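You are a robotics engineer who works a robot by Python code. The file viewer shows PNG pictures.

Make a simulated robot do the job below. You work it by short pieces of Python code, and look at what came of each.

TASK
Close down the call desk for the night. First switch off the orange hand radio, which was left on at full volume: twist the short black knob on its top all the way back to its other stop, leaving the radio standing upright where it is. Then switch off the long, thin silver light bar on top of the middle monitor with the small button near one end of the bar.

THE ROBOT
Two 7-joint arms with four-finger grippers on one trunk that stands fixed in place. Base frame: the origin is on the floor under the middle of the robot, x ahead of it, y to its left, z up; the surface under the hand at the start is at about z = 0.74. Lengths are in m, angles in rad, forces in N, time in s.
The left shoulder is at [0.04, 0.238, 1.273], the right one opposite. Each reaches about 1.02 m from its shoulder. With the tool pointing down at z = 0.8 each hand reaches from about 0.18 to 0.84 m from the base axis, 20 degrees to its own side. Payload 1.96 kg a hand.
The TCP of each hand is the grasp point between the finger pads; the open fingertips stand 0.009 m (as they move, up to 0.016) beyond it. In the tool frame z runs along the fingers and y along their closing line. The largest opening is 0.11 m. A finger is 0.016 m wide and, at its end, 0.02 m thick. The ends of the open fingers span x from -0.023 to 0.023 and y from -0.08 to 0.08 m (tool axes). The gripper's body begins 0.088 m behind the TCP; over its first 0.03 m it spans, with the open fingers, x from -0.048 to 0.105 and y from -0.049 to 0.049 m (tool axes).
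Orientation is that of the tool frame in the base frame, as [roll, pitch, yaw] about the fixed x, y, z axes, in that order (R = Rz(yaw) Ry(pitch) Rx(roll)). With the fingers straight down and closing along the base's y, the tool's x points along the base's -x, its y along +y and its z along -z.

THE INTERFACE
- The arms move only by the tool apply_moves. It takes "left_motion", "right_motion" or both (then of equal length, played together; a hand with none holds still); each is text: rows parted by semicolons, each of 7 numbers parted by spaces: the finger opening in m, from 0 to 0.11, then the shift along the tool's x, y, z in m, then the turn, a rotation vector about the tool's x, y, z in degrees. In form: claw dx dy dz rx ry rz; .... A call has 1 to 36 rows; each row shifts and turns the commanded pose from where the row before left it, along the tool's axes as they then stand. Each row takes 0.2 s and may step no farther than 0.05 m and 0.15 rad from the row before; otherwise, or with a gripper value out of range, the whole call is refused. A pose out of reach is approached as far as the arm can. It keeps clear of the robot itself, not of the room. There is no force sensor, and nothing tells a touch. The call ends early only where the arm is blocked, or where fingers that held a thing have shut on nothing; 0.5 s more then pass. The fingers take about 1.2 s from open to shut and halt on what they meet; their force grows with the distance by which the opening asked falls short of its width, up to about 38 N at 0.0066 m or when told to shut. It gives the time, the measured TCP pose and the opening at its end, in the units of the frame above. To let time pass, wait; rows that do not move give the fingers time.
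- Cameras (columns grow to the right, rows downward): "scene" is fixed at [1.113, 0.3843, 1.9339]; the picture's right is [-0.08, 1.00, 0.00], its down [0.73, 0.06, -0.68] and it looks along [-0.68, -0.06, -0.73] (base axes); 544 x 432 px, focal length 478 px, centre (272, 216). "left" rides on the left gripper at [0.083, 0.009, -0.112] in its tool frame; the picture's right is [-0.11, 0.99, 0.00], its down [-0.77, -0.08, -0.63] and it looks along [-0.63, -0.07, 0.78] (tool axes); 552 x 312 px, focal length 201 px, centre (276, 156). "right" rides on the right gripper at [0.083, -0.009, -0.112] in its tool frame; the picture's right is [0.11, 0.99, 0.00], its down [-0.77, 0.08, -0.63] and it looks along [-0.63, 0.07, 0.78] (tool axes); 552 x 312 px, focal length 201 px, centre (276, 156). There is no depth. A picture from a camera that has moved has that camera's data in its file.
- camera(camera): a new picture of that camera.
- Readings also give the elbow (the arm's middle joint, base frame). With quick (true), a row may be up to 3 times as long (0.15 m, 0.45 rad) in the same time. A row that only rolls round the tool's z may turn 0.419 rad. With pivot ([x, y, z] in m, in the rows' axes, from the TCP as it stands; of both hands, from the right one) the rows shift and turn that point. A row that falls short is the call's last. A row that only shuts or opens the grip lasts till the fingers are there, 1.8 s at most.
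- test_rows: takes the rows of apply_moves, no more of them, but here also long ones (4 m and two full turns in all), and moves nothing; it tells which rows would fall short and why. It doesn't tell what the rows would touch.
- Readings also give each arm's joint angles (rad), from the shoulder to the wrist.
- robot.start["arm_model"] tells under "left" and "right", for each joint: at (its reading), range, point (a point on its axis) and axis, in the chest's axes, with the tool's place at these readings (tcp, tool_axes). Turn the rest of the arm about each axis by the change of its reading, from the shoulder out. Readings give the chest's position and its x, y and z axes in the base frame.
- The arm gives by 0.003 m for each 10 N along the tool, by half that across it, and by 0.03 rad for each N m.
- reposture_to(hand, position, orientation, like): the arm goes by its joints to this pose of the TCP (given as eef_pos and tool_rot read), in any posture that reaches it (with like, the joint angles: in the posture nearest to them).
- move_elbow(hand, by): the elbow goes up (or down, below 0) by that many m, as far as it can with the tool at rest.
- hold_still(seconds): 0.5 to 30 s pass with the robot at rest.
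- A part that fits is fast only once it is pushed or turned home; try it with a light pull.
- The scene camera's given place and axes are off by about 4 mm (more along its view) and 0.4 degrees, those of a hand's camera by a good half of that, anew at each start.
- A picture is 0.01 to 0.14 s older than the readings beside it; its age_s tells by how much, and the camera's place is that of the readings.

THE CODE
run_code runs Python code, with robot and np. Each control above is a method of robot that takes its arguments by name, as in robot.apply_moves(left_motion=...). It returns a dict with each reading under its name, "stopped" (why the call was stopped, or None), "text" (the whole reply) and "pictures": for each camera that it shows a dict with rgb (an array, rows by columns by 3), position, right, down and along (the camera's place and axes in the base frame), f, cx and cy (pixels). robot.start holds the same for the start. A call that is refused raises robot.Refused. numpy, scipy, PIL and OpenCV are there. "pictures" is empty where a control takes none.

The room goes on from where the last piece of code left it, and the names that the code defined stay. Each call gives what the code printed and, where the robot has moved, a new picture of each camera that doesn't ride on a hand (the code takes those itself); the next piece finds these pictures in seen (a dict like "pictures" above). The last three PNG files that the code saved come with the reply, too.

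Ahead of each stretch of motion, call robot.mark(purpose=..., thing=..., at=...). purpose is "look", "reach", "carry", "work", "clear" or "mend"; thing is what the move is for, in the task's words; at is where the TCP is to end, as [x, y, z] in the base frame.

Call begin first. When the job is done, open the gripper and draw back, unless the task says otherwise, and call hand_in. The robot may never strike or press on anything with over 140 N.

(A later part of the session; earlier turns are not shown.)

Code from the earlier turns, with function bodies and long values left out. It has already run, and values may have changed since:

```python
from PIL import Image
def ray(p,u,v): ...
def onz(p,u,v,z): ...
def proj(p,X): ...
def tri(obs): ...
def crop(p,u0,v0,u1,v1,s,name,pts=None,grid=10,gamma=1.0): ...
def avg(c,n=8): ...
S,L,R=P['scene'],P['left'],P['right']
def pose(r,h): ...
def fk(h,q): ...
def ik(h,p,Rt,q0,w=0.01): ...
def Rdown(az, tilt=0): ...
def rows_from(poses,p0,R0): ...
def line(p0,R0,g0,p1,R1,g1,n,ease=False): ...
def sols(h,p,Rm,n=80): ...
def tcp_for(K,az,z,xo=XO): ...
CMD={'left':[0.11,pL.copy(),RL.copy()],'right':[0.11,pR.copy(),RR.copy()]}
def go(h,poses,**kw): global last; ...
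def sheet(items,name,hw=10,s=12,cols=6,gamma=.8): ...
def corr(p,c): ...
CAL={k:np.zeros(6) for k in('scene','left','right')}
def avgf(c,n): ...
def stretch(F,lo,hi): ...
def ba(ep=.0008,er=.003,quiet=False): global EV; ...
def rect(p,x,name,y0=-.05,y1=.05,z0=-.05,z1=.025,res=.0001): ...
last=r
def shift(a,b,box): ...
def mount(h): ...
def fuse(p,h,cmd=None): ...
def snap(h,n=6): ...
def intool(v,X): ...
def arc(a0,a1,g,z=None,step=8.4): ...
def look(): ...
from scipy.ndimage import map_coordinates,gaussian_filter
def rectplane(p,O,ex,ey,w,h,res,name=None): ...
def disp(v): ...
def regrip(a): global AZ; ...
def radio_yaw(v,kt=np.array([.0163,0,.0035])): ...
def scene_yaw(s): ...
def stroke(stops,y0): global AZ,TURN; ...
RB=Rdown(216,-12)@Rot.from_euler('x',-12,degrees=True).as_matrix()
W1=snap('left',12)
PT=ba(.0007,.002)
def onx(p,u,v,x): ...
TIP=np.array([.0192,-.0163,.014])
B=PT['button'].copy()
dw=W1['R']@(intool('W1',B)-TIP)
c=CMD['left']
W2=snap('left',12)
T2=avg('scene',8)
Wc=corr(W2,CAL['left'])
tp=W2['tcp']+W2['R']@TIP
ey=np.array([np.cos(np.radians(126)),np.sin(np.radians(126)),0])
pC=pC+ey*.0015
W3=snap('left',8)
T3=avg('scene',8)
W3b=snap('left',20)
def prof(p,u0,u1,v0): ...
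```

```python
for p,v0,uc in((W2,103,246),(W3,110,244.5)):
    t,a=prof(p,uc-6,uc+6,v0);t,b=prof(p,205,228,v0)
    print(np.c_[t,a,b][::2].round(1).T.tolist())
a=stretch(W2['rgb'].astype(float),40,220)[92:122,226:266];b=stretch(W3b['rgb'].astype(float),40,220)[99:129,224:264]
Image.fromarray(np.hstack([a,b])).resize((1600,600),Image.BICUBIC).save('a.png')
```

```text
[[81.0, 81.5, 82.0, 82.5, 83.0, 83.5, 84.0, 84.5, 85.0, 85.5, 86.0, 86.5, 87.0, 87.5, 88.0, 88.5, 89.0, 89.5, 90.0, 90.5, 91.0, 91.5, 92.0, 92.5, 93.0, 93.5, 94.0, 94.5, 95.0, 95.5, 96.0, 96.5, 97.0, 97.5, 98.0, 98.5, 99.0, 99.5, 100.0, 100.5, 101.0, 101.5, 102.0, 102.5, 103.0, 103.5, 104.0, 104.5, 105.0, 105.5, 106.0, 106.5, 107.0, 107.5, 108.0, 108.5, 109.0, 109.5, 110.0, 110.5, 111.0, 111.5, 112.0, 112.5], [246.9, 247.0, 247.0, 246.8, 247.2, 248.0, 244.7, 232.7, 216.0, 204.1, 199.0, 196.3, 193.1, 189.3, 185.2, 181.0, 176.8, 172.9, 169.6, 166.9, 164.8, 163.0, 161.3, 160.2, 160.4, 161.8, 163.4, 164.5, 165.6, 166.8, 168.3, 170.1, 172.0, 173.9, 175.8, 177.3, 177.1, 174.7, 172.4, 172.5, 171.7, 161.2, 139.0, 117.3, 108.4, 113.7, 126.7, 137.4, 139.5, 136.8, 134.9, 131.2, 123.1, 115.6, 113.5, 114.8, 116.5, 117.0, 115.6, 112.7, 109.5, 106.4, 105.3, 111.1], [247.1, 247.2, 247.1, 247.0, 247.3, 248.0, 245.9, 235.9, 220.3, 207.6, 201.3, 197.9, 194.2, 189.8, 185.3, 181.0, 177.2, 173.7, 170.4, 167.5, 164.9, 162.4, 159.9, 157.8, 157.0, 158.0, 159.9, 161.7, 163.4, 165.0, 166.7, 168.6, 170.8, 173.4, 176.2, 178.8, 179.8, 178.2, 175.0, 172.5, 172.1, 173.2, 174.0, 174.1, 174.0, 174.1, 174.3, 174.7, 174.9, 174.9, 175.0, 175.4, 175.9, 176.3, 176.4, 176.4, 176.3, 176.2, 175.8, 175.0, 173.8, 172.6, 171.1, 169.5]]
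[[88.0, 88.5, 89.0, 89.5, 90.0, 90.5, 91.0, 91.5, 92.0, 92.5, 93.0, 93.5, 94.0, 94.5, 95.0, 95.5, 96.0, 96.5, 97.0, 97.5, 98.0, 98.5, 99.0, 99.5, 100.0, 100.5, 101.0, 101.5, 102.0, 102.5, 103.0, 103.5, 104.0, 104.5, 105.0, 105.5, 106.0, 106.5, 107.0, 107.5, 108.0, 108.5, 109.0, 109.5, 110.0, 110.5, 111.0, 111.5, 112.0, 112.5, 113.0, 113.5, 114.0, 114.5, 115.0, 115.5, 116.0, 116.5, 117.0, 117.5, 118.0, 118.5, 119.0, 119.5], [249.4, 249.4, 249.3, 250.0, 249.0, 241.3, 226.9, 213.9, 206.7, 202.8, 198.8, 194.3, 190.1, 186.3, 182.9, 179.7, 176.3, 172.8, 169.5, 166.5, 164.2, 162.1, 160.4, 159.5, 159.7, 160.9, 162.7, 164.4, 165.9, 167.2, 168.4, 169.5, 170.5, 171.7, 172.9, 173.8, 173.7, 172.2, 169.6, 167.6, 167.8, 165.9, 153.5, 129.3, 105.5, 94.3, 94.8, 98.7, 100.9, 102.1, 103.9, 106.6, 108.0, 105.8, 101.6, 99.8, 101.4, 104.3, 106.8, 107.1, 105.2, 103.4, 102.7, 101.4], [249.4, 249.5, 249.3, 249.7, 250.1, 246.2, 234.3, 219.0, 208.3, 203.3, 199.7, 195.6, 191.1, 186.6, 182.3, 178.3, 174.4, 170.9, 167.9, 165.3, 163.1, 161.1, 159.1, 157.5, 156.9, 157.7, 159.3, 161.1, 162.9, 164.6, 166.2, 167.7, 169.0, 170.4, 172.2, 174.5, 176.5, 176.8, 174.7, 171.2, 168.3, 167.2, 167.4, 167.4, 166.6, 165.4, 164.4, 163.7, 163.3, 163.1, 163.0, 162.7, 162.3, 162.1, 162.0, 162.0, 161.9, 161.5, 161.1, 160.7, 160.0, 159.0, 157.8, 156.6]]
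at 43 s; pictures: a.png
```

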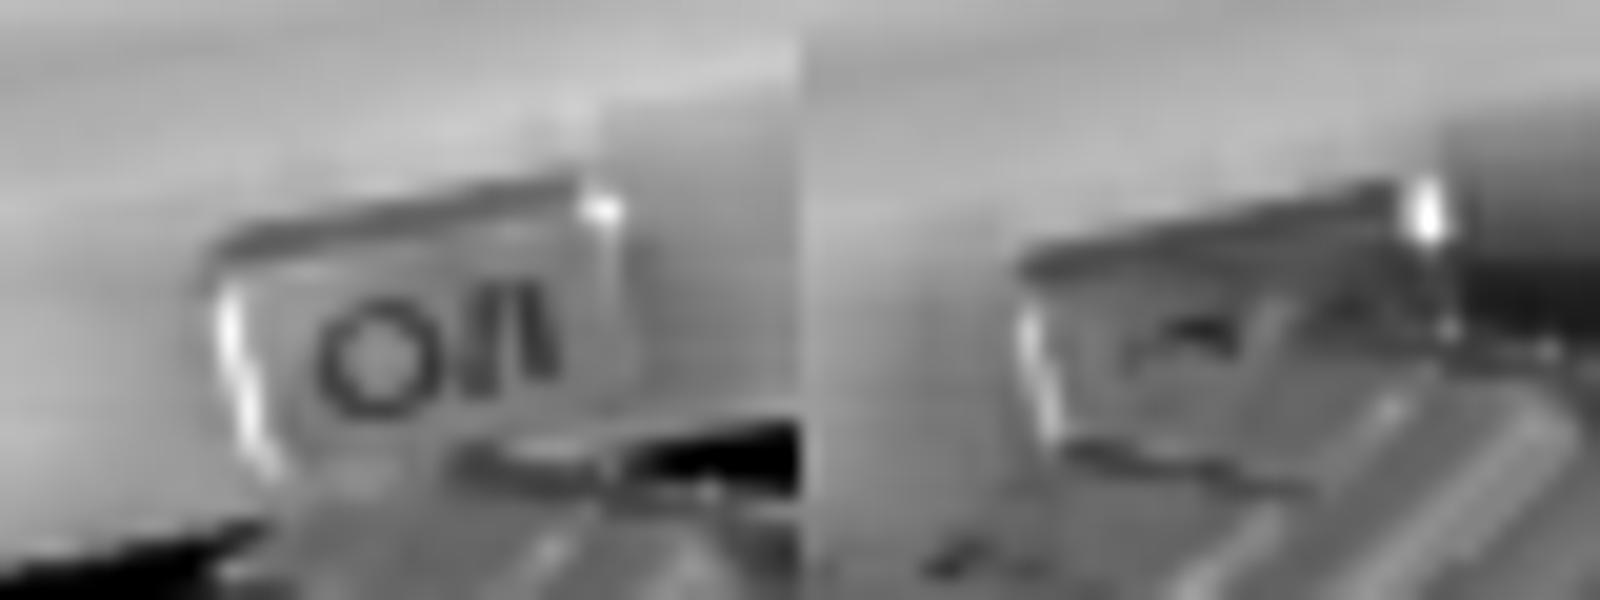

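```python
robot.mark(purpose='work',thing='small button on the silver light bar',at=(pC-[0,0,.007]).tolist())
r=go('left',[(0,pC+[0,0,-.007],RB)]);W4=snap('left',16);T4=avg('scene',8)
print(fk('left',last['left_joint angles'])[0],W4['tcp'],shift(T2,T4,(376,326,402,350)),shift(W3b,W4,(90,60,200,150)))
a=W3b['rgb'][80:135,215:275];b=W4['rgb'][80:135,215:275]
Image.fromarray(np.hstack([a,b])).resize((1560,715),Image.BICUBIC).save('a.png')
Image.fromarray(np.vstack([W3['rgb'][:170],W4['rgb'][:170]])).resize((1380,850),Image.BICUBIC).save('b.png')
```

```text
t 43.4 stopped None pos [0.6751 0.6275 1.2509] err mm [0.6708 3.2118 0.2448] rot err deg [ 0.0157  0.184  -0.1307] gap 0.0 q [1.669, 0.093, 1.1, 0.951, 0.908, 2.143, 1.988]
[0.6749 0.626  1.251 ] [0.6748 0.6263 1.2507] [-0.0147  0.0159] [-1.3898  2.5862]
at 43 s; pictures: scene, a.png, b.png
```

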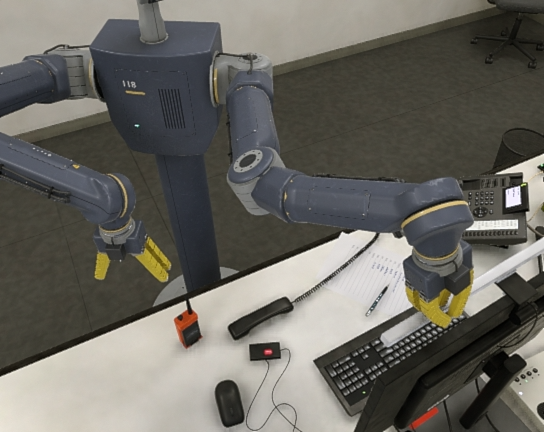

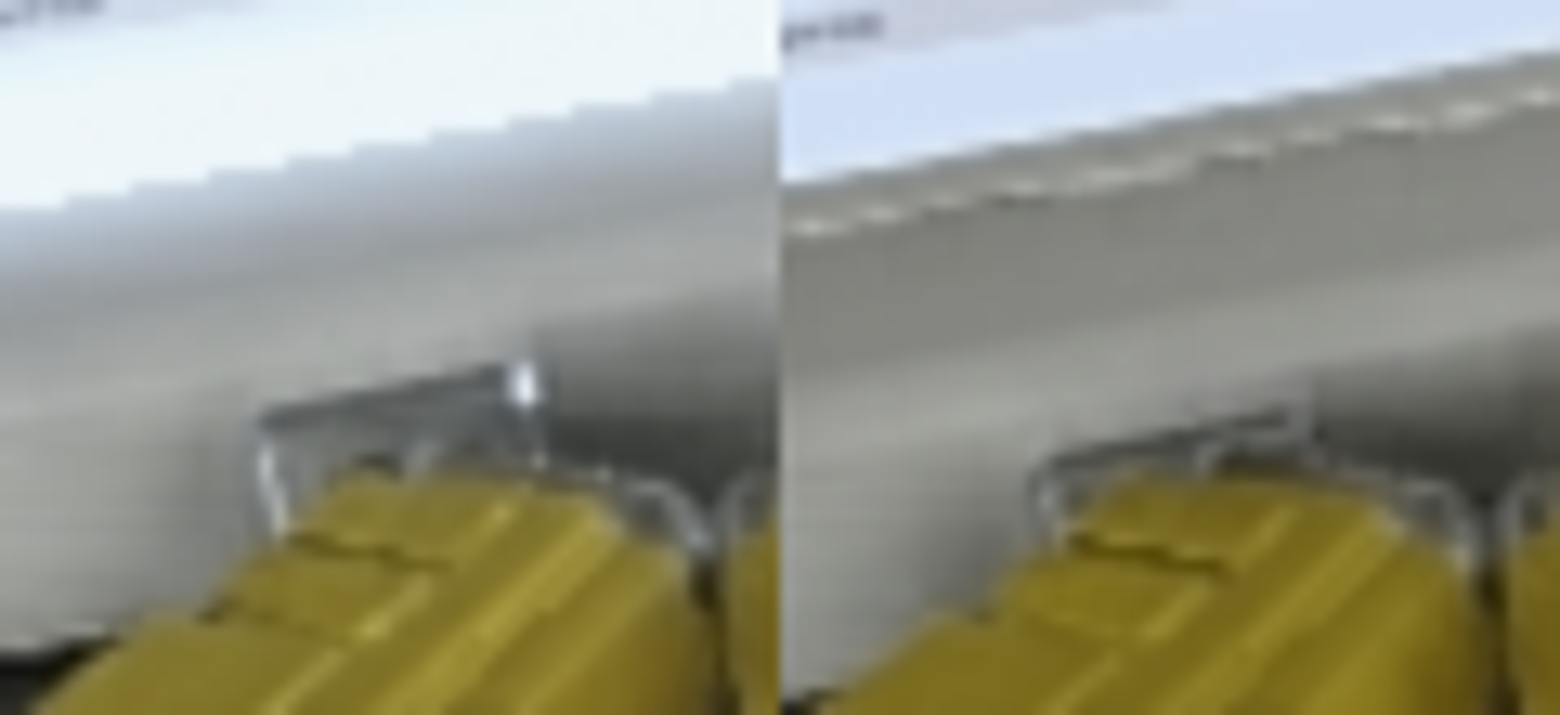

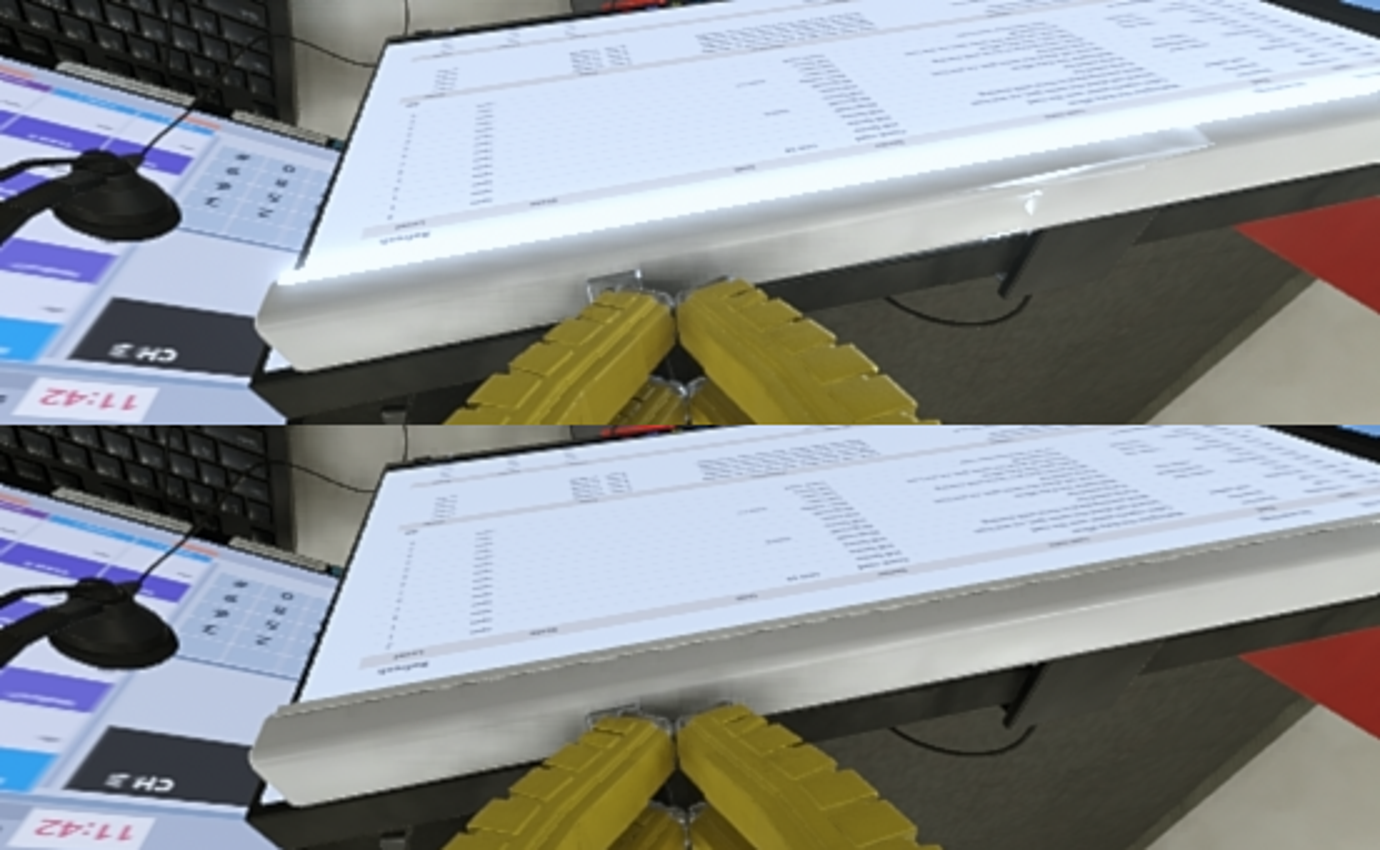

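```python
c=CMD['left'];N=8;ps=[]
for i in range(1,N+1):
    s=i/N;s=.5*s+.5*(3*s*s-2*s**3);w=max(0,(s-.2)/.8)
    ps.append((0 if i<3 else 0.11*min(1,(i-2)/5),c[1]+np.array([-.10*w,-.07*w,.15*s]),RB))
t=robot.test_rows(left_motion=rows_from(ps,c[1],c[2]))['text'];print(t)
if 'every row' in t:
    robot.mark(purpose='clear',thing='silver light bar',at=ps[-1][1].tolist())
    r=go('left',ps)
    F1=avg('left',6);F2=avg('right',6);F3=avg('scene',6)
    crop(F1,0,0,552,312,2,'a.png',grid=0);crop(F2,0,0,552,312,3,'b.png',grid=0)
    Image.fromarray(np.hstack([S['rgb'],F3['rgb']])).resize((1632,648),Image.LANCZOS).save('c.png')
```

```text
every row is in reach
t 45.5 stopped None pos [0.5751 0.557  1.4016] err mm [0.6708 2.7118 0.9448] rot err deg [0.3315 0.1302 0.032 ] gap 0.1098 q [1.927, -0.113, 1.154, 1.255, 0.476, 2.262, 1.681]
at 45 s; pictures: scene, a.png, b.png, c.png
```

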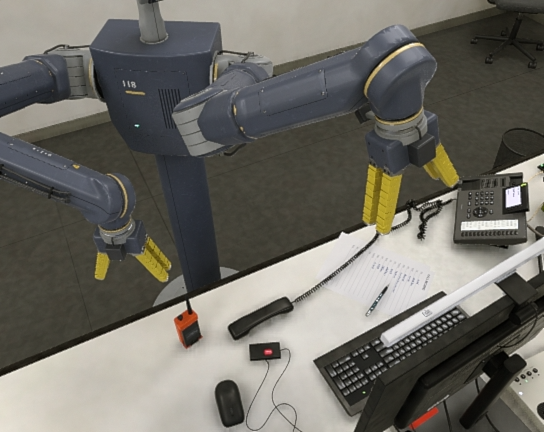

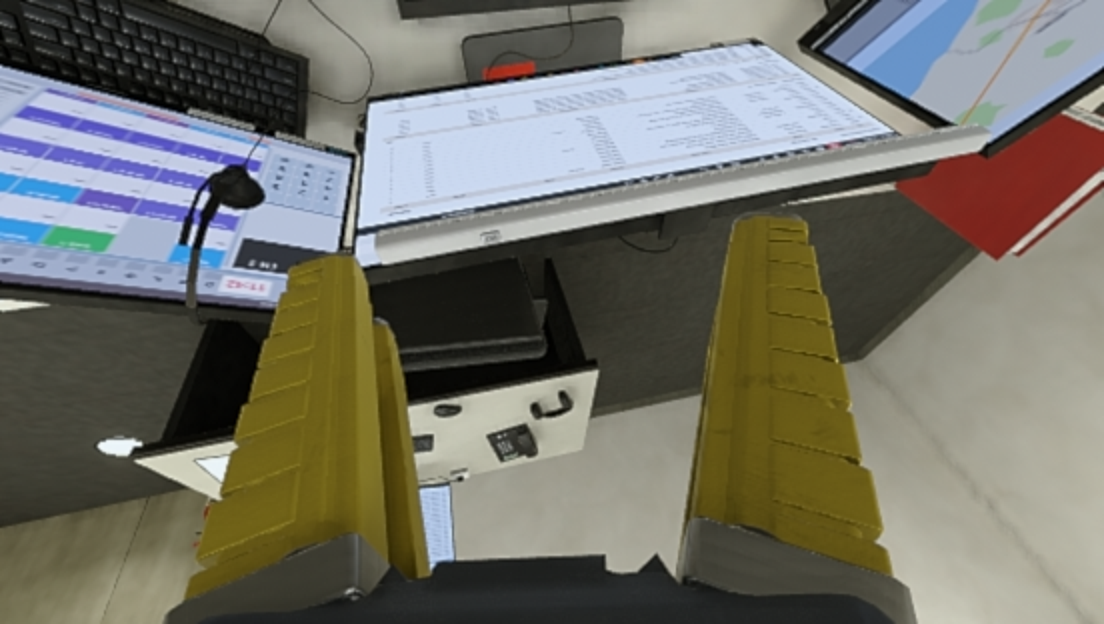

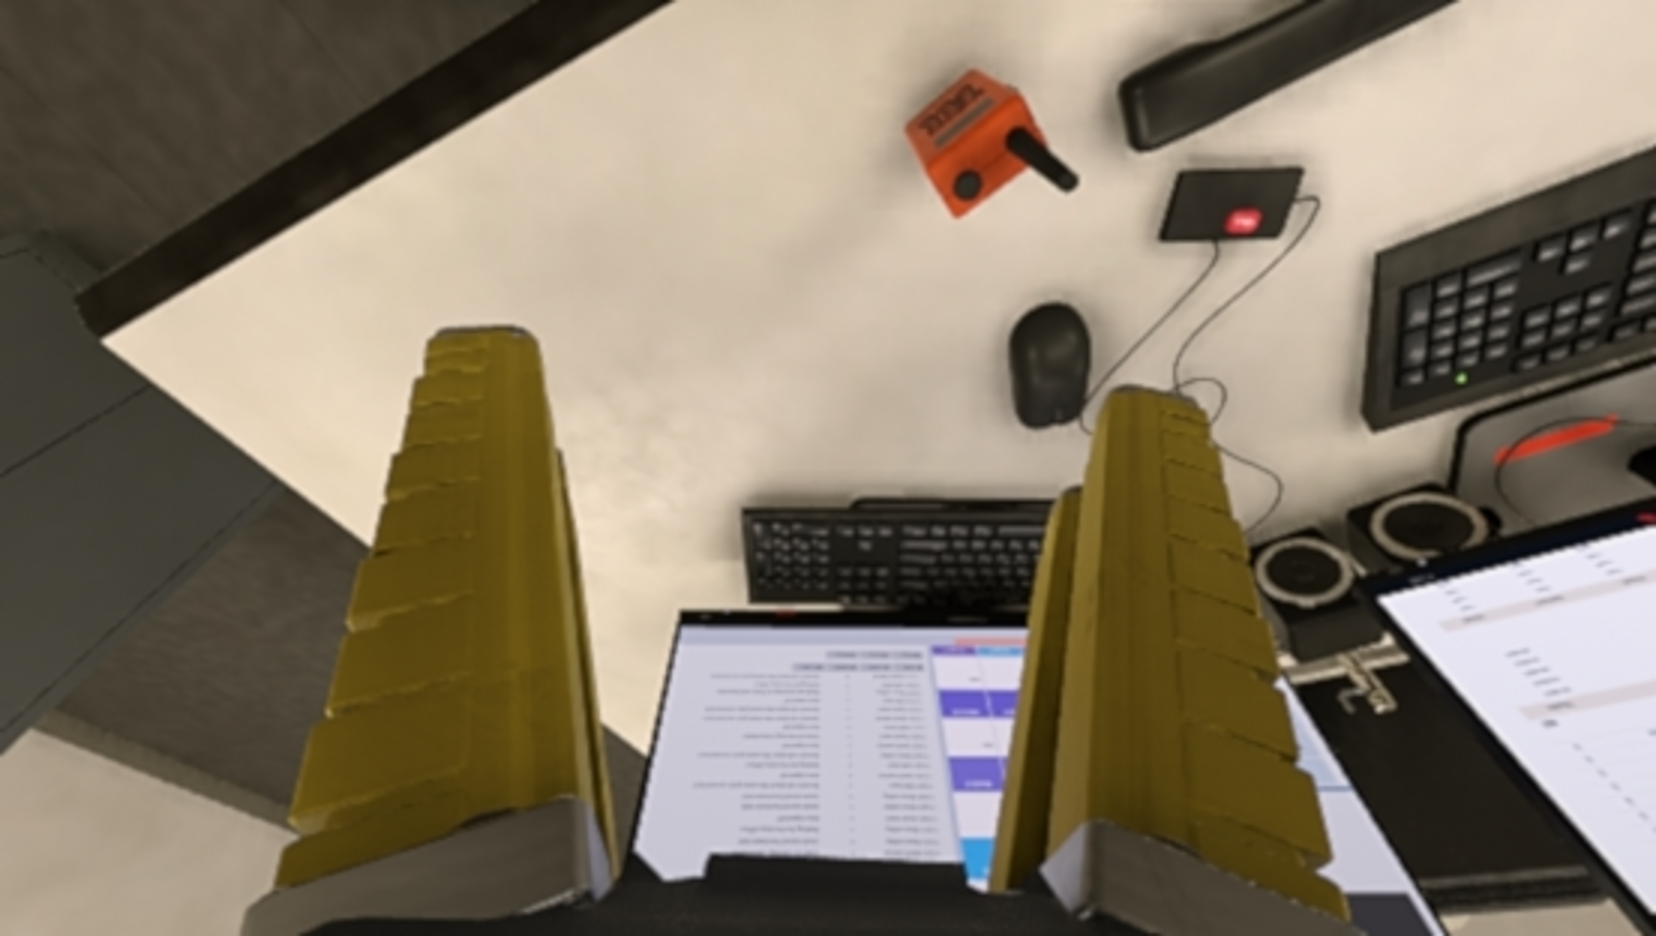

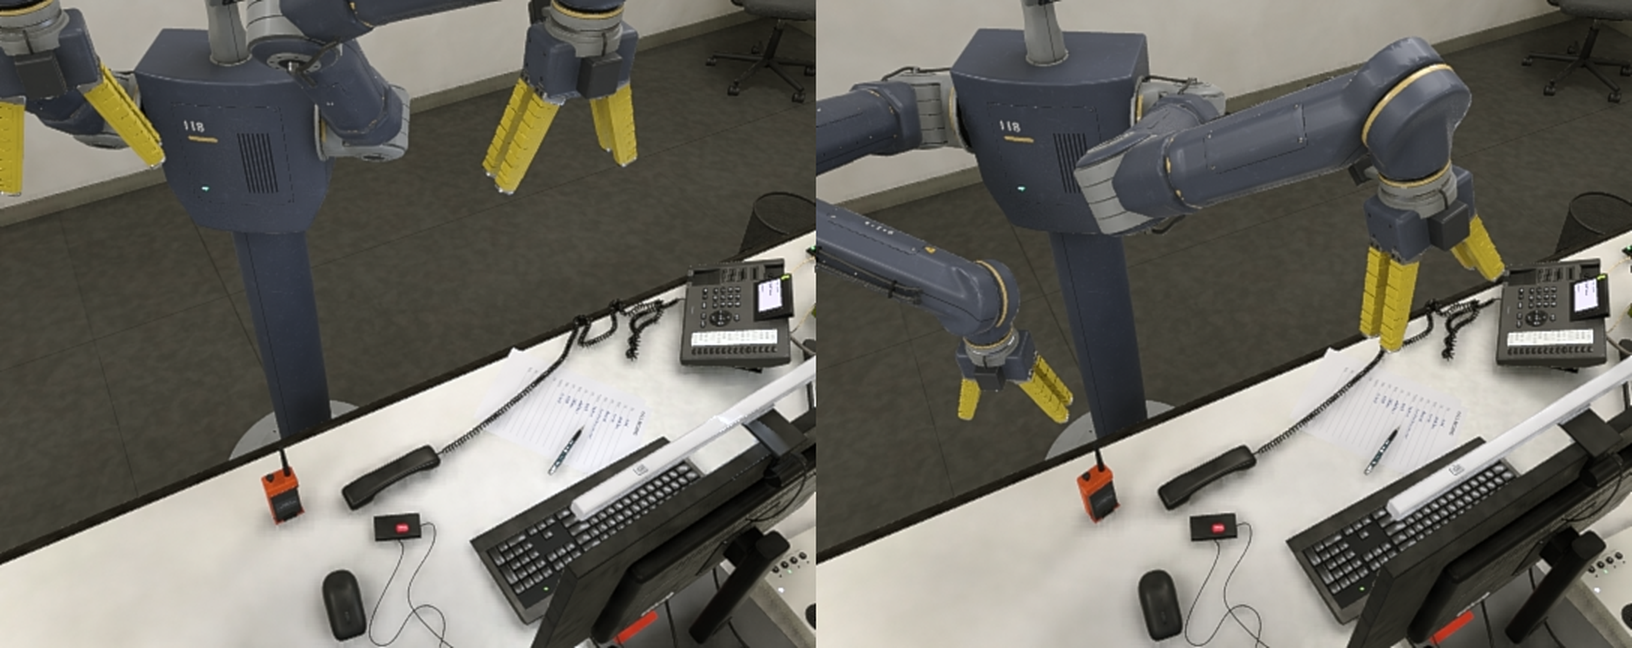

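Request:
hand_in()

```text
Handed in.
```

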